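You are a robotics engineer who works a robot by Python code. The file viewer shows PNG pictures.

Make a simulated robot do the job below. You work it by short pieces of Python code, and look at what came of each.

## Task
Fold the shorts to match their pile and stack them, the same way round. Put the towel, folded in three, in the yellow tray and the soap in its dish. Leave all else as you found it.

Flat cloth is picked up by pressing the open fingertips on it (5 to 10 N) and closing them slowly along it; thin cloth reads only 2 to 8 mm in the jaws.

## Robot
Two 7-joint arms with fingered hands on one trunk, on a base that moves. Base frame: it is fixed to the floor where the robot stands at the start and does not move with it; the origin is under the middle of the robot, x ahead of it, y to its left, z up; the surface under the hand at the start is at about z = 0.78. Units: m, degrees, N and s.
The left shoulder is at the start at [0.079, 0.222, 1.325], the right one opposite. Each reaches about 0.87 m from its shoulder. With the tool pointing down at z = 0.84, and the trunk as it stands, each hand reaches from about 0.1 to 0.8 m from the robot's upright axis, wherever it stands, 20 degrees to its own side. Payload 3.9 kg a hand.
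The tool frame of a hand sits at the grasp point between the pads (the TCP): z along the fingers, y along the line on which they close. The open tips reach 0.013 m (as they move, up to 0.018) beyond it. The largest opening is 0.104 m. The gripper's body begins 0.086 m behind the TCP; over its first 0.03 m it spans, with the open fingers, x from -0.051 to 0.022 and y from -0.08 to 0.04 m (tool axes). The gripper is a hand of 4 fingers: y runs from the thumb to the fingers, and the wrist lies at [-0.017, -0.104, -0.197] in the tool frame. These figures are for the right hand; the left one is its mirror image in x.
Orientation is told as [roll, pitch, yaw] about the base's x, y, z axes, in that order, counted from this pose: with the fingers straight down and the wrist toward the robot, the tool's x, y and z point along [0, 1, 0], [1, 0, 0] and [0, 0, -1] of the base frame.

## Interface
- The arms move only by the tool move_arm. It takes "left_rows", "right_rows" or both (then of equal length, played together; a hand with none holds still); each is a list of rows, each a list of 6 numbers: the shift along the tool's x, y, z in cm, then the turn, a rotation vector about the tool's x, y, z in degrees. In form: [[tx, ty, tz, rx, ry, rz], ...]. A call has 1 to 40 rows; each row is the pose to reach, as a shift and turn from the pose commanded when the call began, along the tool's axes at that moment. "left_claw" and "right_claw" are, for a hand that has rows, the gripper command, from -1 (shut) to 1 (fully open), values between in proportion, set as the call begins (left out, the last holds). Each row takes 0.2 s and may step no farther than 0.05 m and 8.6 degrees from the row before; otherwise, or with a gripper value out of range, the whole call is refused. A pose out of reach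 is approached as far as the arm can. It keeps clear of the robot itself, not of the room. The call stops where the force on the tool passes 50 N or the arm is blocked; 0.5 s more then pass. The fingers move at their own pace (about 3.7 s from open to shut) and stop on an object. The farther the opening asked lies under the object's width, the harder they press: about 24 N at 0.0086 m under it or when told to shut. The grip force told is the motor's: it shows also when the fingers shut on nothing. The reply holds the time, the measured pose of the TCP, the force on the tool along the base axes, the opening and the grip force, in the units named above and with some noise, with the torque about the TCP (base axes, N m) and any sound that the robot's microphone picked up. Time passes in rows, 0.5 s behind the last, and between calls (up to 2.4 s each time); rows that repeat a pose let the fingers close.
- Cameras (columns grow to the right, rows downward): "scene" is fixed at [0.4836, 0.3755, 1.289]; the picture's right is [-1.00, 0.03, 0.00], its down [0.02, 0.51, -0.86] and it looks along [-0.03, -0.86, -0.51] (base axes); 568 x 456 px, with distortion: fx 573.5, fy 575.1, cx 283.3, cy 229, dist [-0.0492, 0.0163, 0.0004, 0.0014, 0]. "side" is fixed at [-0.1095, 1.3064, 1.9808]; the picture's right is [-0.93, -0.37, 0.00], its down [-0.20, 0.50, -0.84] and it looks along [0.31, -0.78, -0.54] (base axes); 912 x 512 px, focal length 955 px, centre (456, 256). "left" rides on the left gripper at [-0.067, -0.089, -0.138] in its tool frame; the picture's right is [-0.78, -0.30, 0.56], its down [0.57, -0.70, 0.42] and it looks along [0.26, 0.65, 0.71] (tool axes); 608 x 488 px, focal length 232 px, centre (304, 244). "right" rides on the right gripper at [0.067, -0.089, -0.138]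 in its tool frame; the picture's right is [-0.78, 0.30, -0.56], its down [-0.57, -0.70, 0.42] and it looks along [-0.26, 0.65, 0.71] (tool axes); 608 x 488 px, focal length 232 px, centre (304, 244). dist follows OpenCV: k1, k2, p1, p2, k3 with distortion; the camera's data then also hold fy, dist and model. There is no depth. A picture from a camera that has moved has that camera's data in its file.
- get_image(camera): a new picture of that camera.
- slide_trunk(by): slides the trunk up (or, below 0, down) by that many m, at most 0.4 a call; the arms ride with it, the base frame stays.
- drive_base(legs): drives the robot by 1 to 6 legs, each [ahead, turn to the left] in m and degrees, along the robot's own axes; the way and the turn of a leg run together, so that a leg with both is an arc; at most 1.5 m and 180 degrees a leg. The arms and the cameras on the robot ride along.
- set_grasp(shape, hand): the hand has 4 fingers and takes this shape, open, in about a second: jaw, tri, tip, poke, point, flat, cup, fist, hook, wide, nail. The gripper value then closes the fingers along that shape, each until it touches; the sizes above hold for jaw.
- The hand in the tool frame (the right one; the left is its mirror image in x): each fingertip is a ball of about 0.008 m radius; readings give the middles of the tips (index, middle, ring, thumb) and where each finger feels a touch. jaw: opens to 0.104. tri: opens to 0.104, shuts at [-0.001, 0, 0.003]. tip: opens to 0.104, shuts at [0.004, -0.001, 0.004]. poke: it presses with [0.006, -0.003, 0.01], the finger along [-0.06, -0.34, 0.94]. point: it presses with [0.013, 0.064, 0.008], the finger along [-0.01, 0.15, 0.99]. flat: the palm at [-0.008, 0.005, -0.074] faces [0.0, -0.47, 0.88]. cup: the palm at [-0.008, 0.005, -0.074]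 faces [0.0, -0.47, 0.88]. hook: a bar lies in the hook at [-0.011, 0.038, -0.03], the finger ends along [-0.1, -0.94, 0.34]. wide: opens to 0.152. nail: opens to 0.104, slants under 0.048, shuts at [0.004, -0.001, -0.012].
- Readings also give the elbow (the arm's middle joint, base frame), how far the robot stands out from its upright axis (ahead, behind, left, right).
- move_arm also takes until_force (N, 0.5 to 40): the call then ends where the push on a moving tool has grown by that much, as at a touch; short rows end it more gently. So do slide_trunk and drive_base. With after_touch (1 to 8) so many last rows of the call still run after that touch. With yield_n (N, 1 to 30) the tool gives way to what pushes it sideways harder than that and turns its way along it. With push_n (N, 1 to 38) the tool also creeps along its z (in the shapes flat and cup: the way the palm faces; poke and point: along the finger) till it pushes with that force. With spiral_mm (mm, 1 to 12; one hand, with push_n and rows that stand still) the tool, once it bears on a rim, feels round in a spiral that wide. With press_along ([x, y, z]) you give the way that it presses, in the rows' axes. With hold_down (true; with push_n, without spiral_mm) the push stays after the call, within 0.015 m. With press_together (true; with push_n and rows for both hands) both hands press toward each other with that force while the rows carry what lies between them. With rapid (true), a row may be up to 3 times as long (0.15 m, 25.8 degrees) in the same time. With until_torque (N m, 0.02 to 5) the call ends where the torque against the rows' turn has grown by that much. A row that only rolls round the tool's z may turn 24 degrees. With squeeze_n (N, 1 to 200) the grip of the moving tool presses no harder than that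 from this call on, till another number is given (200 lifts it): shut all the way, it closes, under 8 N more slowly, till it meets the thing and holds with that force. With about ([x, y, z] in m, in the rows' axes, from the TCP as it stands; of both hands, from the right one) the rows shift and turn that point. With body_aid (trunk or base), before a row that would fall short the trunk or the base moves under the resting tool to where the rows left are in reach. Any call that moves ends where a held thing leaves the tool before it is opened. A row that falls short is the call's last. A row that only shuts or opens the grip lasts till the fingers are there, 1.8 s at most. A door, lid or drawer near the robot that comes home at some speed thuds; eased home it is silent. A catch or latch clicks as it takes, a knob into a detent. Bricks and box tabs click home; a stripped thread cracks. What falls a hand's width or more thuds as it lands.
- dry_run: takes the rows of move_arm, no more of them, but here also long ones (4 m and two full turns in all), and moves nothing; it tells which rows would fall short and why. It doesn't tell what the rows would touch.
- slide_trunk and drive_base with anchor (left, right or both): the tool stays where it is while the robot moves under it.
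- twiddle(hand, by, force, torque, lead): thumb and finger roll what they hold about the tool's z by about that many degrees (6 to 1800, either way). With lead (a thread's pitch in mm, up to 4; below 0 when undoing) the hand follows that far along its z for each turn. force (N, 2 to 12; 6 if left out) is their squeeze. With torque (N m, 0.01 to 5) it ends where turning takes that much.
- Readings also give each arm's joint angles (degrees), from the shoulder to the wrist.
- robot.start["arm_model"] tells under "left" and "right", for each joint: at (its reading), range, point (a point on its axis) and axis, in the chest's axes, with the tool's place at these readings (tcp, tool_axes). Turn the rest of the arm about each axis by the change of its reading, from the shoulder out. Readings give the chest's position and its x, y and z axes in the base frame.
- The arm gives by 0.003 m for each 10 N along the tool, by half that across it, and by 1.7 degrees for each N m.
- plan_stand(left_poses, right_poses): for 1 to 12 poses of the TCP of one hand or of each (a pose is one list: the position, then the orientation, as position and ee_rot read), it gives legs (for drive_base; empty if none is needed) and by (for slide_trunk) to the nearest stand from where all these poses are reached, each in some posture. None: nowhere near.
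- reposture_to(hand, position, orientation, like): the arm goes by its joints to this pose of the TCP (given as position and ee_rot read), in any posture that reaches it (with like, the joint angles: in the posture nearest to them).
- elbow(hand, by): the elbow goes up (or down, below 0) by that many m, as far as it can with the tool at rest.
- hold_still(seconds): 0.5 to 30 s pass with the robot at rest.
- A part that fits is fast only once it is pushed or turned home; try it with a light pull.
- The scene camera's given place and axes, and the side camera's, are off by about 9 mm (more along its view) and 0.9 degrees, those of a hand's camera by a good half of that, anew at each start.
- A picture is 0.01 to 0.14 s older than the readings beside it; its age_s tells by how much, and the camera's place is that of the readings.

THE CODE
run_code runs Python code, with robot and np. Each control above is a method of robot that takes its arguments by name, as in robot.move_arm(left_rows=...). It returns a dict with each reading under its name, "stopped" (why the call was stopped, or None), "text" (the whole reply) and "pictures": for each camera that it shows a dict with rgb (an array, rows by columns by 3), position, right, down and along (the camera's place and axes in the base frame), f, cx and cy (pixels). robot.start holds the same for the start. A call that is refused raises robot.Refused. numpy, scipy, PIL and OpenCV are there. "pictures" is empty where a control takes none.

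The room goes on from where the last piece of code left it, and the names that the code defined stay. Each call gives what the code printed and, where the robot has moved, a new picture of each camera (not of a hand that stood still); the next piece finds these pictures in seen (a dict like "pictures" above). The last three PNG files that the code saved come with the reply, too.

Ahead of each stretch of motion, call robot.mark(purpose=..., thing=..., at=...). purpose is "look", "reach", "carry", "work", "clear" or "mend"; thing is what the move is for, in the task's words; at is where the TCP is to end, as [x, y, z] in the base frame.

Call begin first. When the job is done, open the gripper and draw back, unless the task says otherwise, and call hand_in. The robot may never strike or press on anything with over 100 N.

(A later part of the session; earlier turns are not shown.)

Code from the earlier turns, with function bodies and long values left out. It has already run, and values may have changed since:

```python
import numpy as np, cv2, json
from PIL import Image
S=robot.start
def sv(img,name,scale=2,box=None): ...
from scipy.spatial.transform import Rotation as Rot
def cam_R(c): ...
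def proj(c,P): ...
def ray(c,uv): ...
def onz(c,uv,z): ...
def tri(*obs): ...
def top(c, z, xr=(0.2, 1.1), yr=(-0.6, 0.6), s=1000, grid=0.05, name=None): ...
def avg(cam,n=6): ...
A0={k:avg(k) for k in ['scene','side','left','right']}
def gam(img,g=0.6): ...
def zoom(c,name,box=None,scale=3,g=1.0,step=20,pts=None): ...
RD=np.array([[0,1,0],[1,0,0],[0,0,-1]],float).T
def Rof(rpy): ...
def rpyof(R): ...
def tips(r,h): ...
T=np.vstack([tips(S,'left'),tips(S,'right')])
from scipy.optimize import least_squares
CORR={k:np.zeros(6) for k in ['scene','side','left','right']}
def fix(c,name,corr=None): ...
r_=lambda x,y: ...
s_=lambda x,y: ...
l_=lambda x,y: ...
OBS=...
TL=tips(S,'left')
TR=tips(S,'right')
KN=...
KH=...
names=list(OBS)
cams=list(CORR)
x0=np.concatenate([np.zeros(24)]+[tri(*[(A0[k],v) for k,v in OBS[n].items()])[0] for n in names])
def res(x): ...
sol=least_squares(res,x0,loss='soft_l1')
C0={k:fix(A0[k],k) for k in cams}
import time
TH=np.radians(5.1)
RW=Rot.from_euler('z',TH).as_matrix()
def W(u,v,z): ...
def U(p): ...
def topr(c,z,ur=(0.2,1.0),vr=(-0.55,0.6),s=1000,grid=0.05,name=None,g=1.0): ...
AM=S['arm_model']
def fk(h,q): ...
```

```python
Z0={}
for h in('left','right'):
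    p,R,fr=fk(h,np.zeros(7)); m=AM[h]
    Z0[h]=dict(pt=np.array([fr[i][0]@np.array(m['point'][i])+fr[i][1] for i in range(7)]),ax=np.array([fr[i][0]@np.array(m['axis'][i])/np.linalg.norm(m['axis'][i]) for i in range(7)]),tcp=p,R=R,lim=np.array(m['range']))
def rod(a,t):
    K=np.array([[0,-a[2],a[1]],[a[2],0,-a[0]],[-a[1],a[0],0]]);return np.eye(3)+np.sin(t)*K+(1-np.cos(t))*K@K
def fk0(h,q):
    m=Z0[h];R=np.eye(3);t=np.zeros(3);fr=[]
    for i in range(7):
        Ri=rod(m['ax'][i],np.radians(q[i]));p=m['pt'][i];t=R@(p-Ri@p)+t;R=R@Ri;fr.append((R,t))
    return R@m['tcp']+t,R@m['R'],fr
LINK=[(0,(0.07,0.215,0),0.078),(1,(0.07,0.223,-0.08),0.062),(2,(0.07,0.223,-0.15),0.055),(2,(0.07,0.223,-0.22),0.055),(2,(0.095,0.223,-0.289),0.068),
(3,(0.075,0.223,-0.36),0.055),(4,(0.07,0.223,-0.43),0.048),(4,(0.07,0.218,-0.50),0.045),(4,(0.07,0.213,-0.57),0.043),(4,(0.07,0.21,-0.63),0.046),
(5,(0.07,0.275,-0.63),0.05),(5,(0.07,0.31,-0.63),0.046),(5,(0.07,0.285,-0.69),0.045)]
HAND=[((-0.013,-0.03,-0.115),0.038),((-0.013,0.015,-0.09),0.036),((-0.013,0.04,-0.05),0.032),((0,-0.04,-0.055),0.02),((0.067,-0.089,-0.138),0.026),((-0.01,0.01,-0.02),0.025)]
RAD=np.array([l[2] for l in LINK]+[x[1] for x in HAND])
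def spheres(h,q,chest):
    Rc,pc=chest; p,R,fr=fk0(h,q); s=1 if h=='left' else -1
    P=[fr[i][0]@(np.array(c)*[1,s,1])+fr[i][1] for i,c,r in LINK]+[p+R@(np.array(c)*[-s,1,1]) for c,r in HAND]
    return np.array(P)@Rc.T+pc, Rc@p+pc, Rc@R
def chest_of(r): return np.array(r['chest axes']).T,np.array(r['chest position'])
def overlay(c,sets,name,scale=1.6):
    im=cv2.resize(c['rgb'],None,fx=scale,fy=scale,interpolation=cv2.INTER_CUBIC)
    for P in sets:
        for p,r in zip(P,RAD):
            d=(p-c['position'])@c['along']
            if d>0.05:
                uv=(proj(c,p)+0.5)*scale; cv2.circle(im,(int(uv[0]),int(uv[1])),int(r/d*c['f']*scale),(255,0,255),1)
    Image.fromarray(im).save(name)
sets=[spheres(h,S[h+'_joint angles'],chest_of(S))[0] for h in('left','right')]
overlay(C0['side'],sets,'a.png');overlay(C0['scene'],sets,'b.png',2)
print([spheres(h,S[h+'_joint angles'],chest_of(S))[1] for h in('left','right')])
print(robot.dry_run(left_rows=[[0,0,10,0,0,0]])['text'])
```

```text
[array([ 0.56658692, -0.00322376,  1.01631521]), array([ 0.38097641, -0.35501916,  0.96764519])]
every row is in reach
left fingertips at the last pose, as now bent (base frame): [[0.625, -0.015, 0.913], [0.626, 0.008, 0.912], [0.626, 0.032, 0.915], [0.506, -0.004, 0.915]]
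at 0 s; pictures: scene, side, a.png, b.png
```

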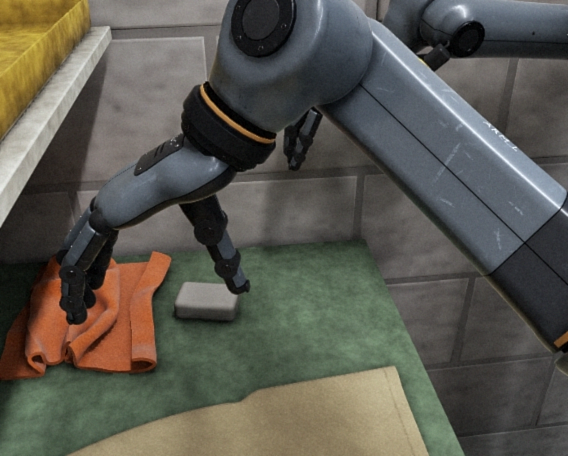

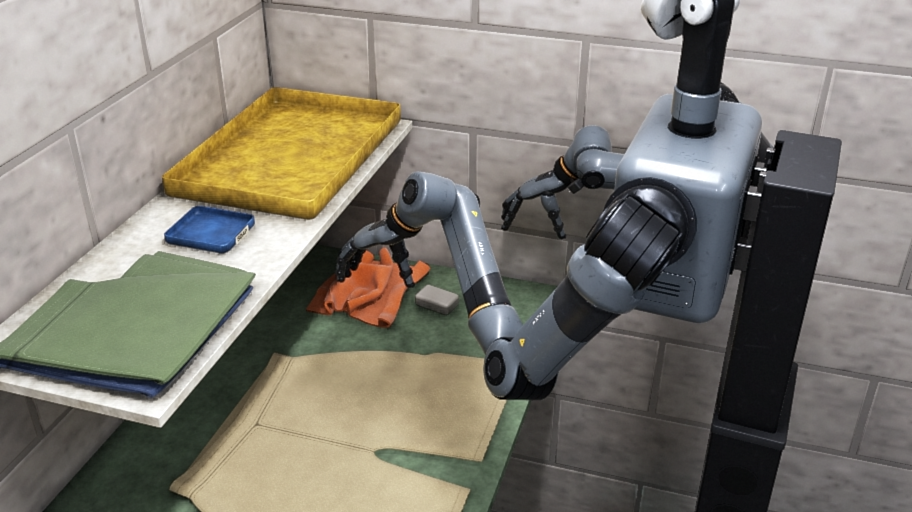

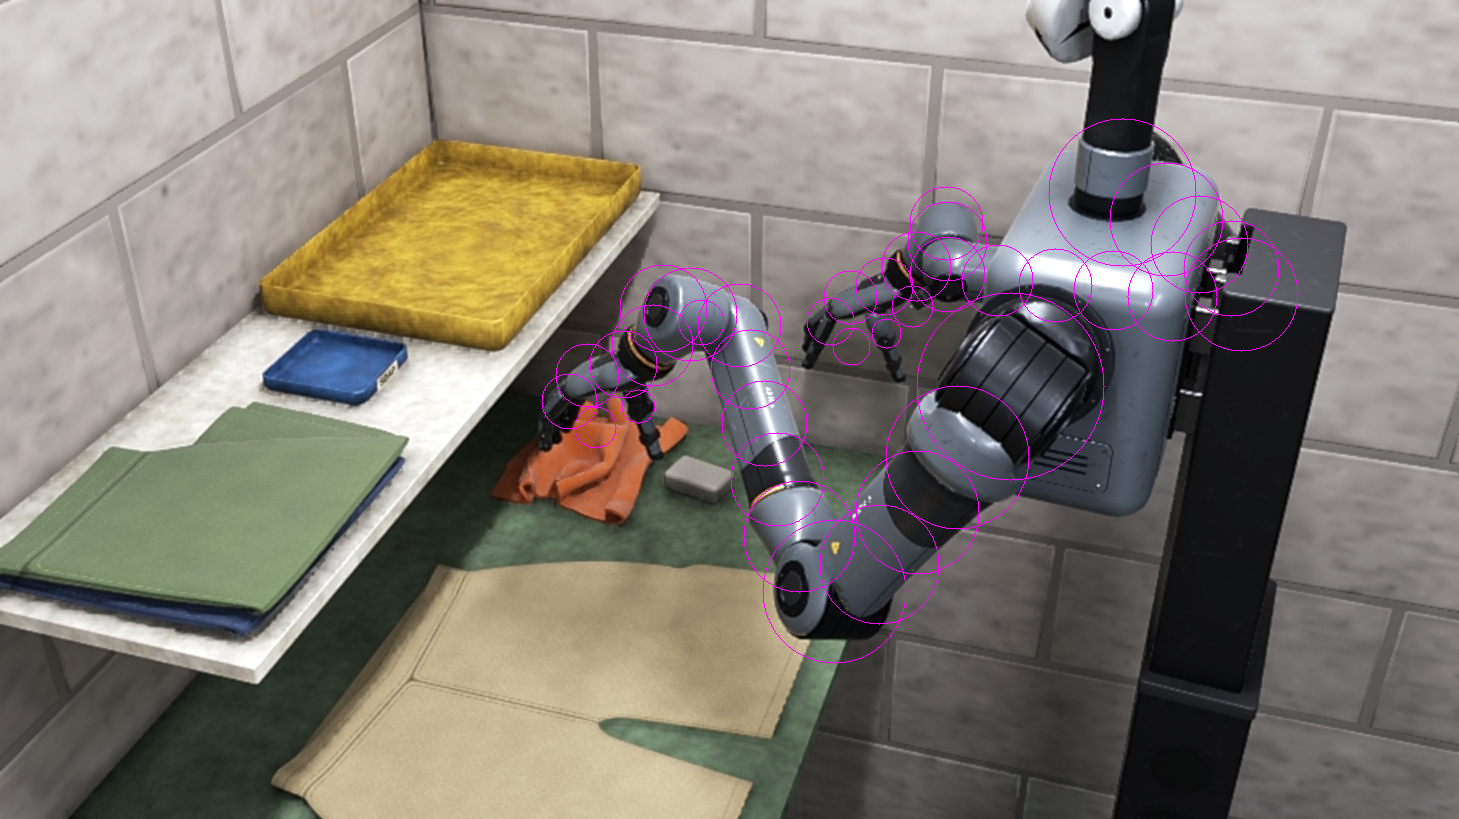

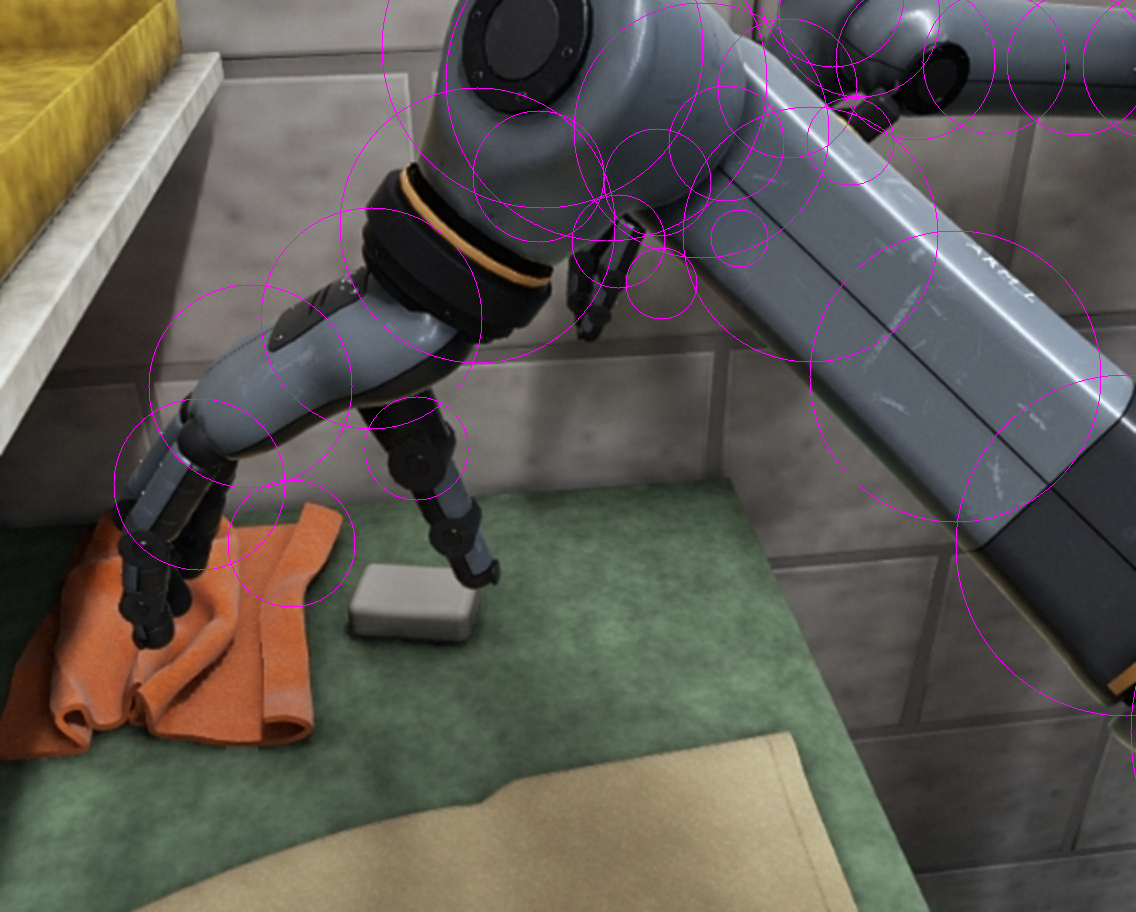

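```python
def ony(c,uv,y):
    o,d=ray(c,uv); return o+d*(y-o[1])/d[1]
print('chest',[ (ony(C0['side'],uv,0.15)-[0,0,1.323]).round(3) for uv in[(712,320),(733,190),(617,180),(640,308)]])
def jac(h,q):
    p,R,fr=fk0(h,q);m=Z0[h];J=np.zeros((6,7))
    for i in range(7):
        a=fr[i][0]@m['ax'][i];o=fr[i][0]@m['pt'][i]+fr[i][1];J[:3,i]=np.cross(a,p-o);J[3:,i]=a*0.2
    return p,R,J
QN={'left':np.array([20,25,-15,90,0,-60,20.]),'right':np.array([20,25,-15,90,0,-60,20.])}
def ik(h,q0,chest,p,R,it=40,qn=None,kn=0.0):
    Rc,pc=chest;pt=Rc.T@(p-pc);Rt=Rc.T@R;q=np.array(q0,float);lim=Z0[h]['lim']
    for k in range(it):
        pp,RR,J=jac(h,q);e=np.r_[pt-pp,0.2*Rot.from_matrix(Rt@RR.T).as_rotvec()]
        if np.linalg.norm(e)<2e-4 and (kn==0 or k>it//2):break
        Jp=J.T@np.linalg.inv(J@J.T+2e-4*np.eye(6));dq=np.degrees(Jp@e)
        mid=lim.mean(1);hw=(lim[:,1]-lim[:,0])/2;x=(q-mid)/hw
        z=-8*np.sign(x)*np.clip(abs(x)-0.8,0,1)*5*(k<it-8)
        if qn is not None and k<it//2: z=z+kn*(qn-q)
        N=np.eye(7)-np.linalg.pinv(J,1e-3)@J
        dq=dq+N@z; dq*=min(1,15/abs(dq).max()); q=np.clip(q+dq,lim[:,0]+2,lim[:,1]-2)
    pp,RR,J=jac(h,q);e=np.r_[pt-pp,0.2*Rot.from_matrix(Rt@RR.T).as_rotvec()]
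    return q,np.linalg.norm(e)
def boxd(P,lo,hi):
    d=np.maximum(np.array(lo)-P,P-np.array(hi));return np.linalg.norm(np.maximum(d,0),axis=-1)+np.minimum(d.max(-1),0)
def stand(ub,vb,hd,zc): return Rot.from_euler('z',hd+5.1,degrees=True).as_matrix(),W(ub,vb,zc)
def clear(ql,qr,chest):
    PL=spheres('left',ql,chest)[0];PR=spheres('right',qr,chest)[0];o={}
    D=np.linalg.norm(PL[:,None]-PR[None],axis=-1)-RAD[:,None]-RAD[None];o['arms']=D.min()
    for n,P in(('L',PL),('R',PR)):
        Pu=U(P)
        o[n+'shelf']=(boxd(Pu,(0.64,-0.46,1.118),(0.97,0.535,1.14))-RAD).min()
        o[n+'table']=(boxd(Pu[:13],(0.275,-0.49,0.6),(0.97,1.2,0.78))-RAD[:13]).min()
        o[n+'wall']=min((Pu[:,1]+0.494-RAD).min(),(0.97-Pu[:,0]-RAD).min())
        Pc=(P[3:]-chest[1])@chest[0]
        o[n+'body']=(boxd(Pc,(-0.06,-0.11,-0.17),(0.11,0.11,0.06))-0.04-RAD[3:]).min()
    return o
def ori(yaw,lean_u=0,lean_v=0,pitch=0):
    # room axes. pitch: fingers tipped forward in the hand's own plane; lean_u/lean_v: fingers then tipped toward +u/+v
    R=Rot.from_euler('z',yaw,degrees=True).as_matrix()@Rot.from_euler('y',-pitch,degrees=True).as_matrix()@RD
    R=Rot.from_rotvec(np.radians([lean_v,-lean_u,0])).as_matrix()@R
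    return RW@R
def evalseq(seq,chest,q0=None,kn=0.15,show=False):
    ql,qr=(QN['left'],QN['right']) if q0 is None else q0;out=[]
    for (pl,Rl),(pr,Rr) in seq:
        ql,el=ik('left',ql,chest,pl,Rl,qn=QN['left'],kn=kn);qr,er=ik('right',qr,chest,pr,Rr,qn=QN['right'],kn=kn)
        c=clear(ql,qr,chest);out.append((el,er,c,ql,qr))
        if show: print('e %.3f %.3f'%(el,er),{k:round(v,3) for k,v in c.items() if v<0.06},ql.round().astype(int),qr.round().astype(int))
    return out
seq=[((W(0.345,0.44,0.79),ori(-90)),(W(0.775,0.315,0.79),ori(55))),
((W(0.35,0.35,0.90),ori(-90)),(W(0.765,0.25,0.87),ori(70,15))),
((W(0.36,0.20,0.98),ori(-90)),(W(0.765,0.13,0.91),ori(85,30))),
((W(0.36,0.08,0.96),ori(-90)),(W(0.775,-0.02,0.81),ori(90,30))),
((W(0.345,-0.13,0.81),ori(-90)),(W(0.56,-0.25,0.92),ori(30)))]
for st in[(0,0.15,25,1.25),(0,0.18,30,1.22),(0.08,0.15,15,1.25),(0,0.12,40,1.25)]:
    print(st);evalseq(seq,stand(*st),show=True)
```

```text
chest [array([-0.038,  0.15 , -0.138]), array([-0.035,  0.15 ,  0.07 ]), array([0.118, 0.15 , 0.054]), array([ 0.064,  0.15 , -0.145])]
(0, 0.15, 25, 1.25)
e 0.000 0.022 {'Rshelf': np.float64(0.051)} [ 13  26 -26  99  66 -93 -79] [ 61  20 -66  28  88 -32 -22]
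e 0.000 0.000 {'Rshelf': np.float64(0.002)} [ 19  27 -32 118  69 -96 -56] [ 37  25 -18  66  46 -53 -38]
e 0.000 0.000 {'Rshelf': np.float64(-0.027)} [ 32  13 -45 121  64 -95 -33] [ 22  37  -8  86  56 -57 -63]
e 0.000 0.000 {'arms': np.float64(0.057), 'Lbody': np.float64(0.033), 'Rshelf': np.float64(0.038)} [ 33  -2 -57 109  51 -90 -28] [  21   34   11   63   65  -63 -101]
e 0.102 0.000 {'Lbody': np.float64(0.015)} [ 51 -21 -88  58  60 -48 -21] [-17  29  47 109  58 -85 -35]
(0, 0.18, 30, 1.22)
e 0.000 0.000 {} [ 18  22 -32 102  66 -94 -74] [ 45  20 -11  43  42 -52 -26]
e 0.000 0.000 {'Rshelf': np.float64(0.003)} [ 26  21 -38 117  70 -97 -51] [ 28  32  -9  79  47 -59 -37]
e 0.000 0.000 {'Rshelf': np.float64(-0.029)} [ 38   5 -49 116  64 -97 -29] [ 13  41   4  93  59 -62 -64]
e 0.000 0.000 {'arms': np.float64(0.036), 'Lbody': np.float64(0.022), 'Rshelf': np.float64(0.038)} [ 40 -10 -60 103  54 -89 -25] [  13   38   21   70   67  -69 -100]
e 0.194 0.000 {'Lbody': np.float64(0.028)} [ 58 -21 -89  57  65 -49 -18] [-17  30  60 106  61 -92 -39]
(0.08, 0.15, 15, 1.25)
e 0.000 0.000 {} [-12  40 -15 121  70 -86 -78] [ 51   1 -23  34  37 -44 -21]
e 0.000 0.000 {'Rshelf': np.float64(0.01)} [ -7  39 -20 140  69 -92 -55] [ 34  18 -28  78  38 -55 -29]
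e 0.017 0.000 {'Lbody': np.float64(0.056), 'Rshelf': np.float64(-0.017)} [ 15  28 -44 142  58 -95 -24] [ 22  37 -23  98  50 -54 -51]
e 0.000 0.000 {'Lbody': np.float64(0.026), 'Rshelf': np.float64(0.044)} [ 25  14 -63 131  44 -88 -13] [ 14  31  -3  81  64 -60 -91]
e 0.000 0.000 {'Lbody': np.float64(-0.031)} [ 24 -17 -83  79  29 -61 -14] [-20  26  38 121  58 -85 -33]
(0, 0.12, 40, 1.25)
e 0.000 0.000 {} [ 28  13 -33  81  63 -97 -88] [ 40  24  -9  42  42 -47 -23]
e 0.000 0.000 {'Rshelf': np.float64(0.008)} [  31   14  -39  102   70 -100  -64] [ 20  36  -7  80  45 -54 -31]
e 0.000 0.000 {'Lbody': np.float64(0.054), 'Rshelf': np.float64(-0.021)} [ 38   2 -49 108  67 -98 -42] [  3  45   6  96  57 -54 -57]
e 0.000 0.000 {'Lbody': np.float64(0.016), 'Rshelf': np.float64(0.04)} [ 38 -10 -61 100  57 -90 -36] [  2  37  26  75  67 -63 -97]
e 0.183 0.000 {'Ltable': np.float64(0.056), 'Lbody': np.float64(-0.002)} [ 43 -21 -92  59  60 -55 -31] [-29  21  63 113  62 -85 -36]
at 0 s; pictures: none, as the robot has not moved
```

```python
def clear(ql,qr,chest):
    PL=spheres('left',ql,chest)[0];PR=spheres('right',qr,chest)[0];o={}
    D=np.linalg.norm(PL[:,None]-PR[None],axis=-1)-RAD[:,None]-RAD[None];o['arms']=float(D.min())
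    for n,P in(('L',PL),('R',PR)):
        Pu=U(P)
        o[n+'shelf']=float((boxd(Pu,(0.64,-0.46,1.118),(0.97,0.535,1.14))-RAD).min())
        o[n+'table']=float((boxd(Pu[:13],(0.275,-0.49,0.6),(0.97,1.2,0.78))-RAD[:13]).min())
        o[n+'wall']=float(min((Pu[:,1]+0.494-RAD).min(),(0.97-Pu[:,0]-RAD).min()))
        Pc=(P[3:]-chest[1])@chest[0]
        o[n+'body']=float((boxd(Pc,(-0.02,-0.12,-0.125),(0.10,0.12,0.045))-0.03-RAD[3:]).min())
    return o
seqA=[((W(0.345,0.44,0.79),ori(-90)),(W(0.775,0.315,0.79),ori(90,10))),
((W(0.35,0.35,0.88),ori(-90)),(W(0.77,0.25,0.85),ori(90,10,pitch=18))),
((W(0.36,0.22,0.94),ori(-90)),(W(0.77,0.13,0.89),ori(90,10,pitch=35))),
((W(0.36,0.08,0.93),ori(-90)),(W(0.775,-0.01,0.815),ori(90,10,pitch=35))),
((W(0.345,-0.12,0.815),ori(-90)),(W(0.58,-0.22,0.90),ori(30)))]
seqD=[((W(0.53,0.10,0.79),ori(-10)),(W(0.53,-0.08,0.79),ori(10))),
((W(0.90,0.46,1.44),ori(-10,pitch=50)),(W(0.90,0.28,1.44),ori(10,pitch=50))),
((W(0.69,0.46,1.19),ori(-10,pitch=50)),(W(0.69,0.28,1.19),ori(10,pitch=50)))]
t0=time.time()
def summ(o): return ' | '.join('%2d %2d %3d'%(e1*1000,e2*1000,min(c.values())*1000) for e1,e2,c,_,_ in o)
for ub in(0.06,0.12):
  for vb in(0.03,0.10,0.17):
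    for hd in(0,12,24):
        o=evalseq(seqA,stand(ub,vb,hd,1.22))
        o2=evalseq(seqD[:1],stand(ub,vb,hd,1.25))+evalseq(seqD[1:],stand(ub,vb,hd,1.45))
        print(ub,vb,hd,summ(o),' || ',summ(o2))
print(time.time()-t0)
```

```text
0.06 0.03 0  0 134  71 |  0 54   6 | 63 25  -6 | 57 43  41 |  0 1183  72  ||   0  0  26 |  0 47  48 |  0 595  -4
0.06 0.03 12  0 87  67 |  0 18   9 | 11  0   9 |  0 14  49 |  0 1265 -30  ||   0  0  26 |  0  0  48 |  0  0  37
0.06 0.03 24  0 34  33 |  0 1120  94 |  0 1284 105 |  0 1269  30 |  0 1169  37  ||   0  0  26 | 44  0  20 |  0  0  37
0.06 0.1 0  0 88  64 |  6 37   0 | 80 19   1 | 16 47  54 |  0  0  61  ||   0  0  26 |  0  0  48 |  0  0  37
0.06 0.1 12  0 43  50 |  0  0   8 | 19  0   9 |  0 20  49 |  0 1218 -111  ||   0  0  26 |  0  0  48 |  0  0  37
0.06 0.1 24  0  0  27 |  0  0  13 |  0  0  10 |  0  0  58 |  0  0  17  ||   0  0  26 | 19  0  39 |  0  0  37
0.06 0.17 0  0 63  55 | 39 19  -1 | 63 17   1 |  0 56  50 |  0  0  29  ||   0  0  26 |  0  0  48 |  0  0  37
0.06 0.17 12  0 17  31 |  0  0   9 |  2  0   8 |  0 31  43 |  0 1129 -228  ||   0  0  26 |  0  0  48 |  0  0  37
0.06 0.17 24  0  0  51 |  0  0  12 |  0  0  10 |  0 15  46 | 46  0  18  ||   0  0  12 |  0  0  48 |  0  0  37
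0.12 0.03 0  0 83  67 |  6 15   8 | 151  0   9 | 136  2  35 |  0 739 -188  ||   0  0  26 |  0  0  48 |  0  0  37
0.12 0.03 12  0 36  33 |  0 1221  79 | 87 1213  89 | 68 1318  42 |  0 1086  15  ||   0  0  26 |  0  0  48 |  0  0  37
0.12 0.03 24  0  0  52 |  0  0  21 | 28  0  14 | 10  0  47 |  0 11   0  ||   0  0  26 |  0  0  48 |  0  0  37
0.12 0.1 0  0 46  49 | 68  0  10 | 185  0   9 | 71  6  13 |  0  0  29  ||   0  0  26 |  0  0  48 |  0  0  37
0.12 0.1 12  0  0  37 | 28  0  15 | 100  0  12 | 20  0  22 |  0  0  17  ||   0  0  26 |  0  0  48 |  0  0  37
0.12 0.1 24  0  0  60 |  0  0  20 | 36  0  13 |  0  0  20 |  0  0  18  ||   0  0  26 |  0  0  48 |  0  0  37
0.12 0.17 0  0 10  27 | 114  0  10 | 145  0   9 |  5 17   6 |  0  0  30  ||   0  0  26 |  0  0  48 |  0  0  37
0.12 0.17 12  0  0  54 | 59  0  14 | 75  0  11 |  0  0   4 |  0  0  12  ||   0  0  26 |  0  0  48 |  0  0  37
0.12 0.17 24  0  0  59 |  5  0  17 | 16  0  12 |  0  0  -7 | 11  0   0  ||   0  0  26 |  0  0  48 |  0  0  37
3.149271249771118
at 0 s; pictures: none, as the robot has not moved
```

```python
def ik(h,q0,chest,p,R,qn=None,kn=0.0,it=None):
    Rc,pc=chest;pt=Rc.T@(p-pc);Rt=Rc.T@R;lim=Z0[h]['lim'].astype(float).copy();lim[3,0]=10
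    q0=np.clip(np.array(q0,float),lim[:,0]+1.01,lim[:,1]-1.01);ref=q0 if qn is None else q0*(1-kn)+kn*qn
    def f(q):
        pp,RR,_=fk0(h,q);m=np.maximum(0,15-np.minimum(q-lim[:,0],lim[:,1]-q))
        return np.r_[(pt-pp)*1000,200*Rot.from_matrix(Rt@RR.T).as_rotvec(),(q-ref)*0.03,m*0.15]
    def J(q):
        _,_,Jg=jac(h,q);m=np.where(q-lim[:,0]<15,-1,np.where(lim[:,1]-q<15,1,0))
        return np.vstack([-Jg*1000*np.pi/180,np.eye(7)*0.03,np.diag(m*0.15)])
    s=least_squares(f,q0,J,bounds=(lim[:,0]+1,lim[:,1]-1),max_nfev=80)
    return s.x,np.linalg.norm(s.fun[:6])/1000
def jm(h,q):
    lim=Z0[h]['lim'].astype(float).copy();lim[3,0]=14;return np.minimum(q-lim[:,0],lim[:,1]-q).min()
def summ(o): return ' | '.join('%2d %2d %3d'%(jm('left',a) if e1<0.002 else -e1*1000,jm('right',b) if e2<0.002 else -e2*1000,min(c.values())*1000) for e1,e2,c,a,b in o)
t0=time.time()
for ub,vb,hd in[(0.11,0.02,26),(0.11,0.03,32),(0.08,0.06,28),(0.08,0.10,22),(0.08,0.10,28),(0.10,0.08,24),(0.06,0.12,24),(0.09,0.13,20)]:
  for zc in(1.2,1.27):
        o=evalseq(seqA,stand(ub,vb,hd,zc),kn=0.3)
        o2=evalseq(seqD[:1],stand(ub,vb,hd,zc),kn=0.3)+evalseq(seqD[1:],stand(ub,vb,hd,1.45),kn=0.3)
        print(ub,vb,hd,zc,summ(o),' || ',summ(o2))
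print(time.time()-t0)
o=evalseq(seqA,stand(0.08,0.10,24,1.22),kn=0.3,show=True)
o=evalseq(seqD[1:],stand(0.08,0.10,24,1.42),kn=0.3,show=True)
```

```text
0.11 0.02 26 1.2 13 26  58 | 13 35  22 |  1 39  16 |  2 28  50 | 23  1 -48  ||  27  6  26 | -3 34  48 | 47 33  37
0.11 0.02 26 1.27 14 -10  11 | 14 47  19 |  6 46  11 |  8 33  45 | 22  6  20  ||  26 19  26 | -3 34  48 | 47 33  37
0.11 0.03 32 1.2 13 35  63 | 14 43  25 |  4 39  16 |  6 26  57 | 18  1 -73  ||  23  4  26 | -19 39  39 | 54 38  37
0.11 0.03 32 1.27 14 24  39 | 14 39  17 | 10 41  11 | 12 28  54 | 19  6  14  ||  22 17  26 | -19 39  39 | 54 38  37
0.08 0.06 28 1.2 14 30  57 | 14 40  19 |  6 34  14 | 11 23  67 | 14  7   0  ||  19  7  26 | -20 39  39 | 45 39  37
0.08 0.06 28 1.27 17 -6  12 | 14 49  15 | 12 43  10 | 17 21  59 | 14 14  24  ||  17 19  26 | -20 39  39 | 45 39  37
0.08 0.1 22 1.2 14 28  54 |  8 37  16 |  1 31  12 | 11 21  55 | 12 12  -2  ||  18  8  26 | 24 35  48 | 44 38  37
0.08 0.1 22 1.27 21 -8  11 | 16 45  12 |  8 39   9 | 16 -8  37 | 11 19  13  ||  17 20  26 | 24 35  48 | 44 38  37
0.08 0.1 28 1.2 14 37  58 | 12 43  18 |  6 31  13 | 14 19  53 |  9 11  -4  ||  14  6  26 | -10 40  46 | 34 42  37
0.08 0.1 28 1.27 20 21  33 | 15 40  12 | 12 33   9 | 20  8  39 |  8 18  -5  ||  14 19  26 | -10 40  46 | 34 42  37
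0.1 0.08 24 1.2 14 31  58 |  8 38  20 | -2 34  14 |  7 22  39 | 14  6  -1  ||  21  6  26 | 29 35  48 | 45 38  37
0.1 0.08 24 1.27 20 11  23 | 15 37  14 |  5 37  10 | 13 25  42 | 14 13  13  ||  20 18  26 | 29 35  48 | 45 38  37
0.06 0.12 24 1.2 15 27  52 | 12 40  14 |  7 28  11 | 17 19  67 |  8 14  -6  ||  14 10  26 | -9 39  47 | 30 41  37
0.06 0.12 24 1.27 22 -9  11 | 17 41  10 | 13 36   8 | 23 -19  40 |  6 22   9  ||  14 22  26 | -9 39  47 | 30 41  37
0.09 0.13 20 1.2 17 31  55 |  3 38  16 |  1 29  12 | 12 18  32 |  9 14  -5  ||  17  8  26 | 37 35  48 | 42 40  37
0.09 0.13 20 1.27 25 11  21 | 11 37  11 |  5 32   9 | 17 -10  36 |  9 21  -1  ||  16 20  26 | 37 35  48 | 42 40  37
3.8977673053741455
e 0.000 0.000 {'Rshelf': 0.053} [  0  34 -14 114  71 -99 -82] [ 50   8 -17  42  48 -57 -59]
e 0.000 0.000 {'Rshelf': 0.016} [   3   35  -20  132   74 -101  -60] [ 33  16  -3  70  62 -67 -68]
e 0.000 0.000 {'Rshelf': 0.012} [  14   25  -37  139   65 -101  -37] [ 25  20  18  75  81 -83 -83]
e 0.000 0.000 {'Lbody': 0.056} [ 21  10 -59 130  48 -94 -25] [  29   30   28   47   83  -94 -105]
e 0.000 0.000 {'arms': -0.005, 'Lbody': 0.025} [ 28 -11 -85  92  36 -67 -15] [  -9    5   49  130   40 -100  -38]
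e 0.000 0.000 {'arms': 0.052, 'Lwall': 0.049, 'Rwall': 0.048} [ 86  10  -7  27  63 -27 -36] [ 56  15 -17  73 -27 -55  50]
e 0.000 0.000 {'arms': 0.053, 'Lshelf': 0.037, 'Rshelf': 0.037} [ 57  61 -70 100 138  19 -58] [ 16  17 -42  98 -59 -63  79]
at 0 s; pictures: none, as the robot has not moved
```

```python
from scipy.interpolate import CubicSpline, PchipInterpolator
from scipy.spatial.transform import RotationSpline, Slerp
LAST=S; CMD={}
def meas(h,r=None):
    r=r or LAST; return np.array(r[h+'_position'],float),Rof(r[h+'_ee_rot'])
def sync(hs=('left','right')):
    for h in hs: CMD[h]=meas(h)
sync()
def ease(n,a=0.25,b=0.25):
    t=(np.arange(400)+0.5)/400;v=np.ones(400)
    if a>0:v=np.minimum(v,np.sin(np.minimum(t/a,1)*np.pi/2))
    if b>0:v=np.minimum(v,np.sin(np.minimum((1-t)/b,1)*np.pi/2))
    s=np.r_[0,np.cumsum(v)];s/=s[-1];return np.interp(np.arange(1,n+1)/n,np.linspace(0,1,401),s)
def path(start,wps,n,ts=None,a=0.25,b=0.25):
    P=np.array([start[0]]+[w[0] for w in wps]);Rs=Rot.from_matrix(np.array([start[1]]+[w[1] for w in wps]))
    if ts is None:
        d=np.maximum(np.linalg.norm(np.diff(P,axis=0),axis=1),(Rs[1:]*Rs[:-1].inv()).magnitude()*0.3)+1e-6;ts=np.r_[0,np.cumsum(d)]/d.sum()
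    else: ts=np.r_[0,ts]
    s=ease(n,a,b)
    if len(P)==2:
        pp=P[0]+s[:,None]*(P[1]-P[0]);RR=Slerp(ts,Rs)(s).as_matrix()
    else:
        pp=PchipInterpolator(ts,P)(s);rv=(Rs*Rs[0].inv()).as_rotvec();RR=(Rot.from_rotvec(PchipInterpolator(ts,rv)(s))*Rs[0]).as_matrix()
    return list(zip(pp,RR))
def rows(h,poses):
    p0,R0=CMD[h];return [[round(float(x),3) for x in np.r_[R0.T@(p-p0)*100,np.degrees(Rot.from_matrix(R0.T@R).as_rotvec())]] for p,R in poses]
def steps(h,poses):
    ps=[CMD[h]]+list(poses)
    return round(max(np.linalg.norm(a[0]-b[0]) for a,b in zip(ps,ps[1:])),4),round(max(np.degrees(Rot.from_matrix(a[1].T@b[1]).magnitude()) for a,b in zip(ps,ps[1:])),1)
def check(L=None,R=None,dry=True,kn=0.05,chest=None,q0=None):
    n=len(L or R);seq=[(L[i] if L else CMD['left'],R[i] if R else CMD['right']) for i in range(n)]
    o=evalseq(seq,chest or chest_of(LAST),q0=q0 or (np.array(LAST['left_joint angles']),np.array(LAST['right_joint angles'])),kn=kn)
    print('steps',L and steps('left',L),R and steps('right',R),'err %.3f %.3f'%(max(x[0] for x in o),max(x[1] for x in o)),'margin %d %d'%(min(jm('left',x[3]) for x in o),min(jm('right',x[4]) for x in o)))
    print({k:(round(min(x[2][k] for x in o),3),int(np.argmin([x[2][k] for x in o]))) for k in o[0][2] if min(x[2][k] for x in o)<0.08},o[-1][3].round(),o[-1][4].round())
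    if dry:
        kw={}
        if L:kw['left_rows']=rows('left',L)
        if R:kw['right_rows']=rows('right',R)
        print(robot.dry_run(**kw)['text'])
    return o
def report(r,hs=('left','right')):
    print('t',r['t'],'stopped:',r['stopped'],'| base',r['robot x, y, heading'],'chest',U(r['chest position']).round(3),'hd %.1f'%(np.degrees(np.arctan2(r['chest axes'][0][1],r['chest axes'][0][0]))-5.1))
    for h in hs:
        print(h,'uvz',U(r[h+'_position']).round(4),'rpy',rpyof(RW.T@Rof(r[h+'_ee_rot'])).round(1),'F',r[h+'_contact_force'],'gap',r[h+'_finger_gap'],'grip',r[h+'_finger_force'],'q',np.round(r[h+'_joint angles']).astype(int),'elbow',U(r[h+'_elbow']).round(2))
    print({k:round(v,3) for k,v in clear(r['left_joint angles'],r['right_joint angles'],chest_of(r)).items() if v<0.06})
    extra=[l for l in r['text'].split('\n') if not any(l.startswith(k) for k in S if k!='text') or 'touch' in l]
    if extra: print(extra)
def go(L=None,R=None,**kw):
    global LAST
    if L:kw['left_rows']=rows('left',L)
    if R:kw['right_rows']=rows('right',R)
    r=robot.move_arm(**kw);LAST=r
    for h,ps in(('left',L),('right',R)):
        if ps:
            p,Rm=meas(h)
            ok=r['stopped'] is None and 'push_n' not in kw and np.linalg.norm(p-ps[-1][0])<0.006
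            CMD[h]=ps[-1] if ok else (p,Rm)
    report(r,[h for h,ps in(('left',L),('right',R)) if ps]);return r
Rz=lambda a:Rot.from_euler('z',a,degrees=True).as_matrix()
L=path(CMD['left'],[(np.array([0.385,0.215,0.985]),Rz(-115)@RD)],22)
R=path(CMD['right'],[(np.array([0.50,-0.17,0.975]),Rz(35)@RD)],22)
o=check(L,R)
```

```text
steps (np.float64(0.0159), np.float64(6.4)) (np.float64(0.0122), np.float64(1.9)) err 0.000 0.000 margin 14 5
{'Lshelf': (0.026, 0), 'Lbody': (0.07, 0), 'Rwall': (0.031, 0)} [   4.   47.  -10.  123.   88. -100.  -72.] [  1.  22. -15. 123.  29. -79.  -7.]
every row is in reach
left fingertips at the last pose, as now bent (base frame): [[0.349, 0.167, 0.982], [0.37, 0.156, 0.981], [0.391, 0.146, 0.985], [0.41, 0.27, 0.984]]
right fingertips at the last pose, as now bent (base frame): [[0.541, -0.126, 0.972], [0.555, -0.144, 0.971], [0.568, -0.165, 0.975], [0.451, -0.204, 0.974]]
at 0 s; pictures: scene, side
```

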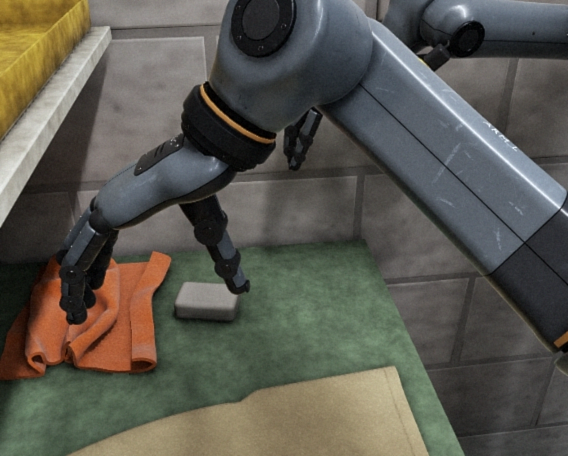

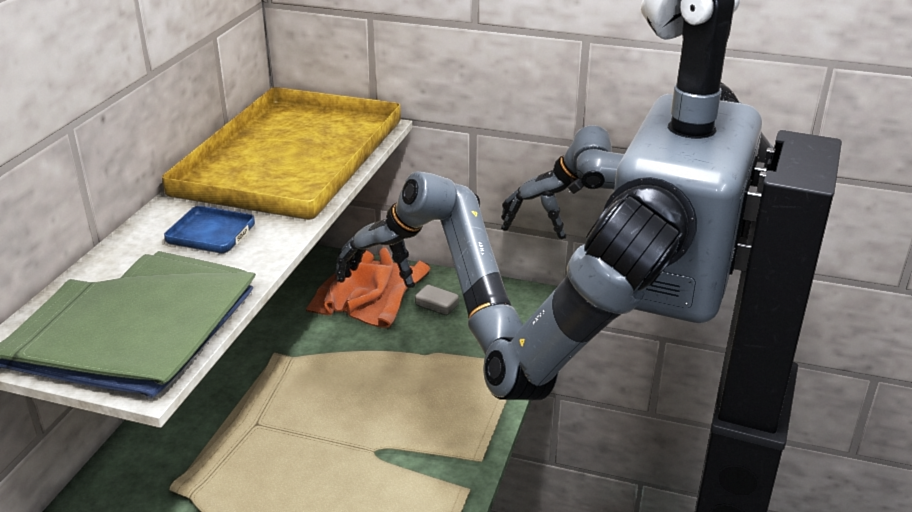

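```python
L=path(CMD['left'],[(np.array([0.385,0.215,0.985]),Rz(-115)@RD)],20)
R=path(CMD['right'],[(np.array([0.49,-0.16,0.985]),Rz(40)@RD)],20)
print(steps('left',L))
robot.mark(purpose='reach',thing='shorts',at=W(0.345,0.44,0.79).tolist())
r=go(L,R,left_claw=0.0,right_claw=0.0)
print(r['left_fingertips'],r['right_fingertips'])
if r['stopped'] is None:
    LAST=robot.slide_trunk(by=-0.09);sync();report(LAST)
```

```text
(np.float64(0.0174), np.float64(7.0))
t 3.0 stopped: stopped in row 9 (right hand): the arm was blocked; the commanded pose is now the measured one | base [0.0057, -0.0, -0.4] chest [1.000e-03 2.000e-03 1.322e+00] hd -5.2
left uvz [0.511  0.0237 1.0054] rpy [ -0.1   0.1 -43.7] F [-0.1, 0.1, -0.1] gap 0.0516 grip 0.0 q [ 15  28 -32 122  28 -78  11] elbow [0.2  0.32 1.08]
right uvz [ 0.3887 -0.3243  0.9709] rpy [-0.   0.8  7.9] F [0.1, 0.1, 0.0] gap 0.052 grip 0.1 q [-23  42  -5 137  29 -66  15] elbow [-0.05 -0.41  1.12]
{'Rwall': 0.022}
["left joints allow a turn about the tool's z of: [210.0, -90.0]", "right joints allow a turn about the tool's z of: [110.0, -220.0]", 'stops so far: 1']
[[-0.011, 0.034, 0.0042], [0.0108, 0.0341, 0.0037], [0.0323, 0.0345, -0.0008], [0.0007, -0.0343, 0.0026]] [[0.0102, 0.0344, 0.0048], [-0.0103, 0.0341, 0.004], [-0.0316, 0.0337, 0.0011], [-0.0001, -0.035, 0.0032]]
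at 3 s; pictures: scene, right, left, side
```

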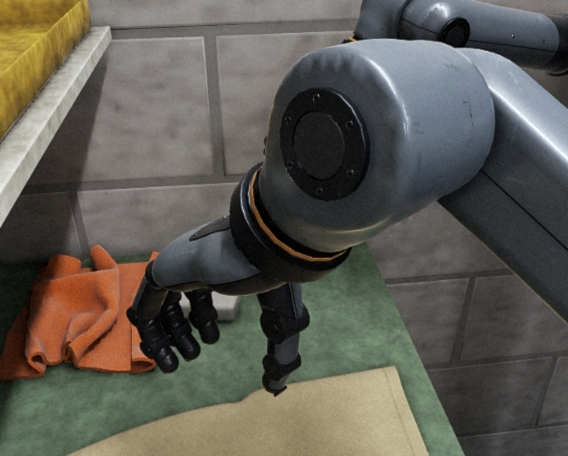

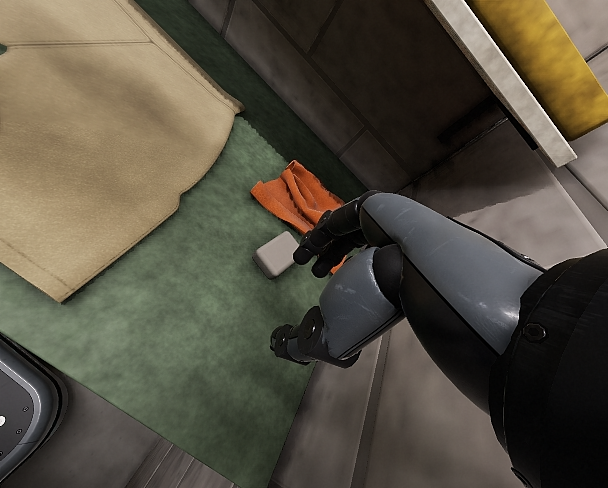

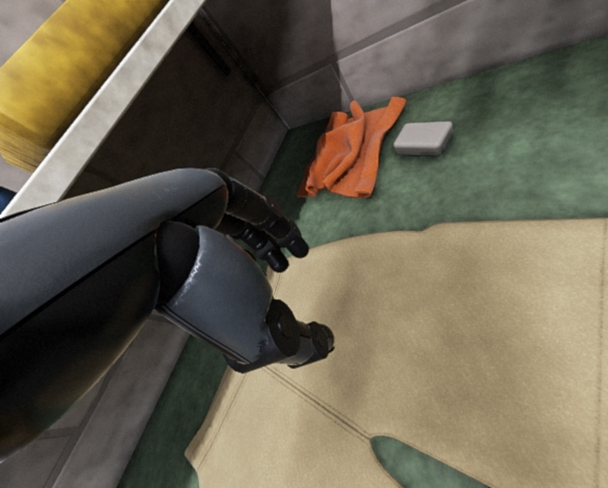

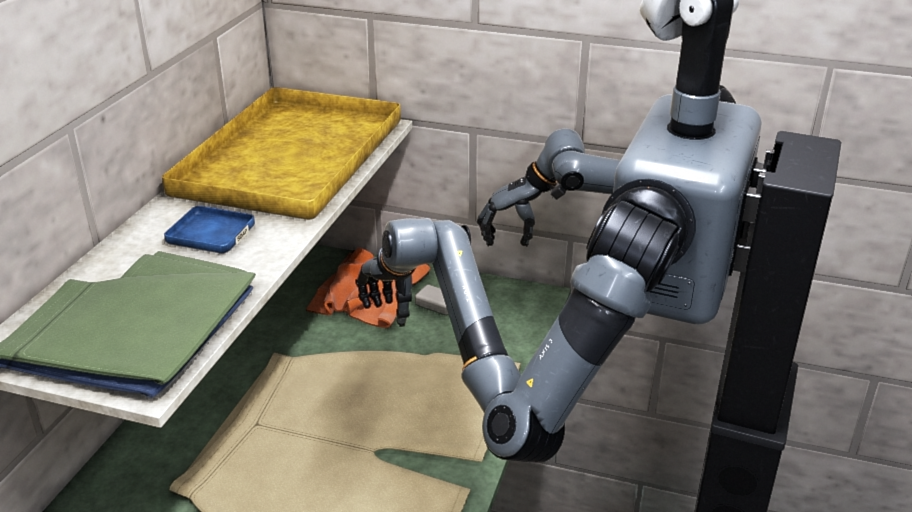

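```python
print(r['text'])
def ext(r):
    ch=chest_of(r);P=np.vstack([spheres(h,r[h+'_joint angles'],ch)[0] for h in('left','right')]);Pc=(P-ch[1])@ch[0];Rr=np.r_[RAD,RAD]
    return np.round([(Pc[:,0]+Rr).max(),(Pc[:,1]+Rr).max(),(-Pc[:,1]+Rr).max()],3)
print(ext(S),S['stands out'],ext(r),r['stands out'])
print(U(r['right_elbow']),U(S['right_elbow']))
```

```text
t: 3.0
left_position: [0.5069, 0.069, 1.0054]
left_ee_rot: [-0.1, 0.1, -38.6]
left_contact_force: [-0.1, 0.1, -0.1]
left_torque: [-0.01, -0.01, 0.0]
left_finger_gap: 0.0516
left_finger_force: 0.0
left_shape: jaw
left_fingertips: [[-0.011, 0.034, 0.0042], [0.0108, 0.0341, 0.0037], [0.0323, 0.0345, -0.0008], [0.0007, -0.0343, 0.0026]]
left_joint angles: [14.9, 28.3, -32.5, 122.2, 28.0, -78.3, 11.3]
left_elbow: [0.1739, 0.341, 1.0761]
right_position: [0.416, -0.2885, 0.9709]
right_ee_rot: [0.0, 0.8, 13.0]
right_contact_force: [0.1, 0.1, 0.0]
right_torque: [-0.02, 0.0, 0.02]
right_finger_gap: 0.052
right_finger_force: 0.1
right_shape: jaw
right_fingertips: [[0.0102, 0.0344, 0.0048], [-0.0103, 0.0341, 0.004], [-0.0316, 0.0337, 0.0011], [-0.0001, -0.035, 0.0032]]
right_joint angles: [-23.4, 41.8, -5.4, 137.1, 28.7, -66.0, 14.6]
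right_elbow: [-0.0169, -0.41, 1.116]
left joints allow a turn about the tool's z of: [210.0, -90.0]
right joints allow a turn about the tool's z of: [110.0, -220.0]
the right forearm leant on something, up to 41 N
trunk travel left (down, up): [-0.775, 0.165]
robot x, y, heading: [0.0057, -0.0, -0.4]
stands out: [0.58, 0.24, 0.42, 0.48]
chest position: [0.0006, 0.0024, 1.3225]
chest axes: [[1.0, -0.0023, -0.0006], [0.0023, 1.0, -0.0019], [0.0006, 0.0019, 1.0]]
stops so far: 1
stopped in row 9 (right hand): the arm was blocked; the commanded pose is now the measured one
[0.638 0.292 0.47 ] [0.64, 0.24, 0.29, 0.48] [0.577 0.412 0.478] [0.58, 0.24, 0.42, 0.48]
[-0.05327976 -0.40687452  1.116     ] [-0.10554728 -0.39518195  1.139     ]
at 3 s; pictures: none, as the robot has not moved
```

```python
VW=-0.478
def clear(ql,qr,chest):
    PL=spheres('left',ql,chest)[0];PR=spheres('right',qr,chest)[0];o={}
    D=np.linalg.norm(PL[:,None]-PR[None],axis=-1)-RAD[:,None]-RAD[None];o['arms']=float(D.min())
    for n,P in(('L',PL),('R',PR)):
        Pu=U(P)
        o[n+'shelf']=float((boxd(Pu,(0.64,-0.46,1.118),(0.97,0.535,1.14))-RAD).min())
        o[n+'table']=float((boxd(Pu[:13],(0.275,-0.49,0.6),(0.97,1.2,0.78))-RAD[:13]).min())
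        o[n+'wall']=float(min((Pu[:,1]-VW-RAD).min(),(0.965-Pu[:,0]-RAD).min()))
        Pc=(P[3:]-chest[1])@chest[0]
        o[n+'body']=float((boxd(Pc,(-0.02,-0.12,-0.125),(0.10,0.12,0.045))-0.03-RAD[3:]).min())
    return o
def nullv(h,q):
    J=jac(h,q)[2];return np.linalg.svd(J)[2][-1]
def swivel(h,q,chest,sign,n=30,st=2.0):
    q=np.array(q,float);_,p,R=spheres(h,q,chest);out=[];prev=None
    for i in range(n):
        v=nullv(h,q)
        if prev is None:
            dz=spheres(h,q+v,chest)[0][4,2]-spheres(h,q,chest)[0][4,2];v=v*np.sign(dz)*sign
        elif v@prev<0:v=-v
        prev=v;q=q+v*st
        for k in range(2):
            pp,RR,J=jac(h,q);e=np.r_[chest[0].T@(p-chest[1])-pp,0.2*Rot.from_matrix(chest[0].T@R@RR.T).as_rotvec()];q=q+np.degrees(np.linalg.pinv(J)@e)
        out.append(q.copy())
    return out
ch=chest_of(r)
for q in swivel('right',r['right_joint angles'],ch,-1,30)[::4]:
    print(q.round(),U(spheres('right',q,ch)[0][4]).round(3),{k:round(v,3) for k,v in clear(r['left_joint angles'],q,ch).items() if k[0]=='R' and v<0.12})
# pure min-norm tracking compared with what the controller did
def track(h,q,chest,poses):
    q=np.array(q,float);out=[]
    for p,R in poses:
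        for k in range(4):
            pp,RR,J=jac(h,q);e=np.r_[chest[0].T@(p-chest[1])-pp,0.2*Rot.from_matrix(chest[0].T@R@RR.T).as_rotvec()];q=q+np.degrees(np.linalg.pinv(J)@e)
        out.append(q.copy())
    return out
for h in('left','right'):
    print(h,track(h,S[h+'_joint angles'],chest_of(S),path(meas(h,S),[meas(h,r)],20))[-1].round(1),r[h+'_joint angles'])
```

```text
[-23.  40.  -5. 137.  28. -67.  14.] [-0.057 -0.399  1.115] {'Rwall': 0.011}
[-23.  35.  -4. 137.  27. -70.   9.] [-0.056 -0.377  1.097] {'Rwall': 0.033}
[-22.  29.  -3. 137.  26. -73.   5.] [-0.053 -0.353  1.082] {'Rwall': 0.052}
[-21.  23.  -2. 137.  24. -76.   0.] [-0.048 -0.329  1.069] {'Rwall': 0.052, 'Rbody': 0.11}
[-20.  18.  -0. 136.  22. -78.  -4.] [-0.041 -0.304  1.058] {'Rwall': 0.052, 'Rbody': 0.095}
[-19.  12.   1. 136.  20. -81.  -8.] [-0.033 -0.278  1.049] {'Rwall': 0.052, 'Rbody': 0.08}
[-18.   7.   2. 136.  18. -83. -13.] [-0.023 -0.253  1.043] {'Rwall': 0.052, 'Rbody': 0.065}
[-17.   1.   4. 135.  15. -85. -17.] [-0.012 -0.228  1.039] {'Rwall': 0.052, 'Rbody': 0.051}
left [ 13.3  24.5 -30.4 121.5  26.3 -80.    7.8] [14.9, 28.3, -32.5, 122.2, 28.0, -78.3, 11.3]
right [-23.6  44.9  -6.4 137.2  28.7 -64.3  17.4] [-23.4, 41.8, -5.4, 137.1, 28.7, -66.0, 14.6]
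at 3 s; pictures: none, as the robot has not moved
```

```python
robot.mark(purpose='mend',thing='right elbow at the wall',at=LAST['right_position'])
LAST=robot.elbow(hand='right',by=-0.05);sync();report(LAST,['right']);print([l for l in LAST['text'].split('\n') if 'lean' in l],LAST['stands out'])
if LAST['stopped'] is None and clear(LAST['left_joint angles'],LAST['right_joint angles'],chest_of(LAST))['Rwall']>0.04:
    tgt=np.array([0.085,0.085]);hd0=-5.2;hd1=25
    d=np.degrees(np.arctan2(tgt[1],tgt[0]));H=2*d-hd1;turn=hd1-H
    arc=np.linalg.norm(tgt)*np.radians(abs(turn)/2)/np.sin(np.radians(abs(turn)/2))
    legs=[[0,round(H-hd0,1)],[round(arc,3),round(turn,1)]];print(legs)
    robot.mark(purpose='reach',thing='shorts',at=W(0.345,0.44,0.79).tolist())
    LAST=robot.drive_base(legs=legs);sync();report(LAST)
```

```text
t 4.1 stopped: None | base [0.0058, -0.0, -0.4] chest [0.000e+00 1.000e-03 1.323e+00] hd -5.2
right uvz [ 0.3884 -0.3252  0.9705] rpy [0.2 0.7 8. ] F [0.1, -0.2, 0.0] gap 0.052 grip 0.0 q [-21  24  -2 136  24 -75   0] elbow [-0.04 -0.33  1.07]
{'Rwall': 0.05}
['stops so far: 1']
[] [0.58, 0.24, 0.42, 0.4]
[[0, np.float64(70.2)], [np.float64(0.123), np.float64(-40.0)]]
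t 9.5 stopped: None | base [0.0764, 0.092, 30.0] chest [0.084 0.085 1.323] hd 24.8
left uvz [0.5144 0.3601 1.0058] rpy [  0.   -0.3 -13.6] F [0.2, 0.5, 0.0] gap 0.0516 grip 0.1 q [ 14  28 -32 122  28 -78  11] elbow [0.1  0.47 1.08]
right uvz [ 0.5832 -0.0028  0.9711] rpy [ 0.3  0.7 38. ] F [0.2, 0.1, 0.1] gap 0.052 grip 0.1 q [-21  24  -2 136  24 -76   1] elbow [ 0.21 -0.23  1.07]
{'Rshelf': 0.031}
['stops so far: 1']
at 10 s; pictures: scene, right, left, side
```

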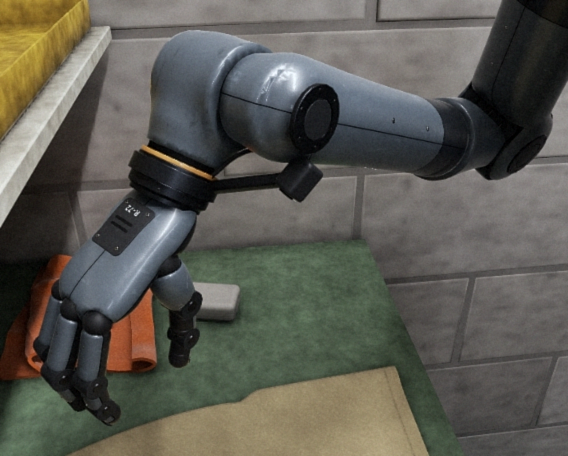

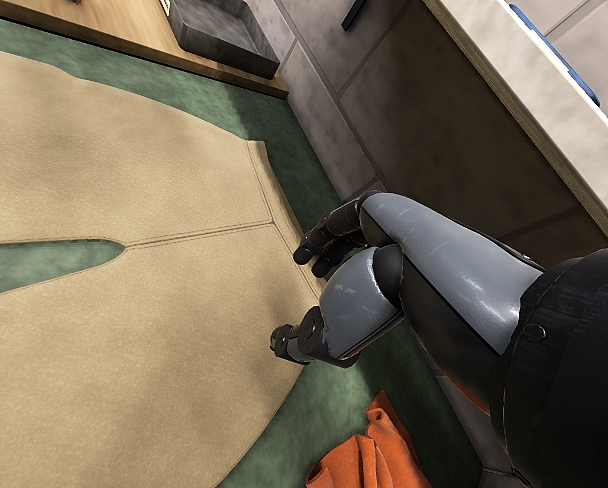

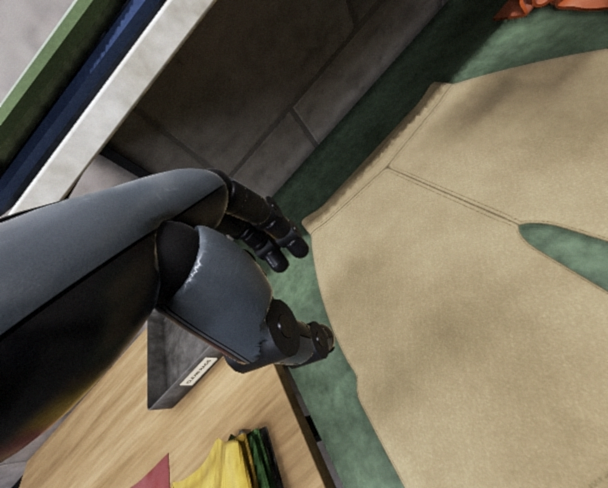

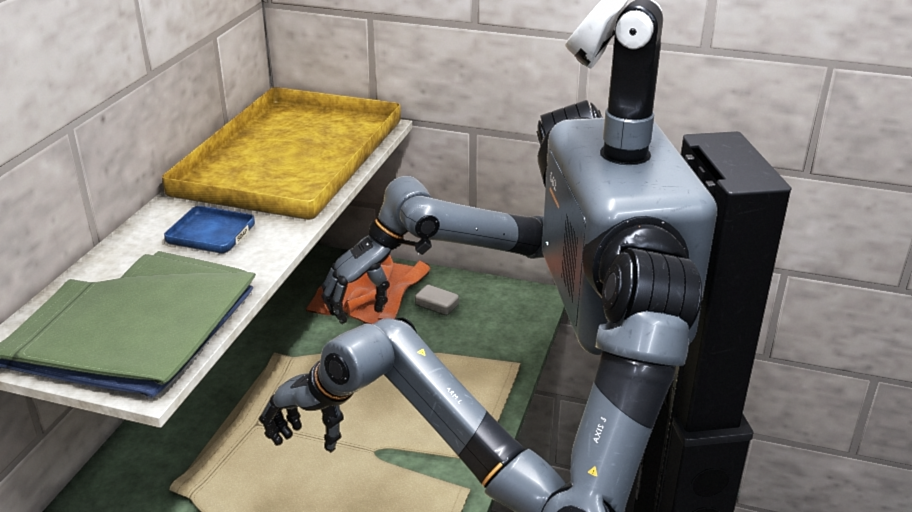

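```python
def cams_now(ks=('left','right','scene','side'),n=5): return {k:fix(avg(k,n),k) for k in ks}
C1=cams_now()
zoom(C1['left'],'a.png',box=(100,320,360,488),scale=5,g=0.85)
a=topr(C1['left'],0.779,ur=(0.2,1.0),vr=(-0.25,0.9),name='b.png')
b=topr(C1['right'],0.779,ur=(0.2,1.0),vr=(-0.25,0.9),name='c.png')
```

```text
at 10 s; pictures: a.png, b.png, c.png
```

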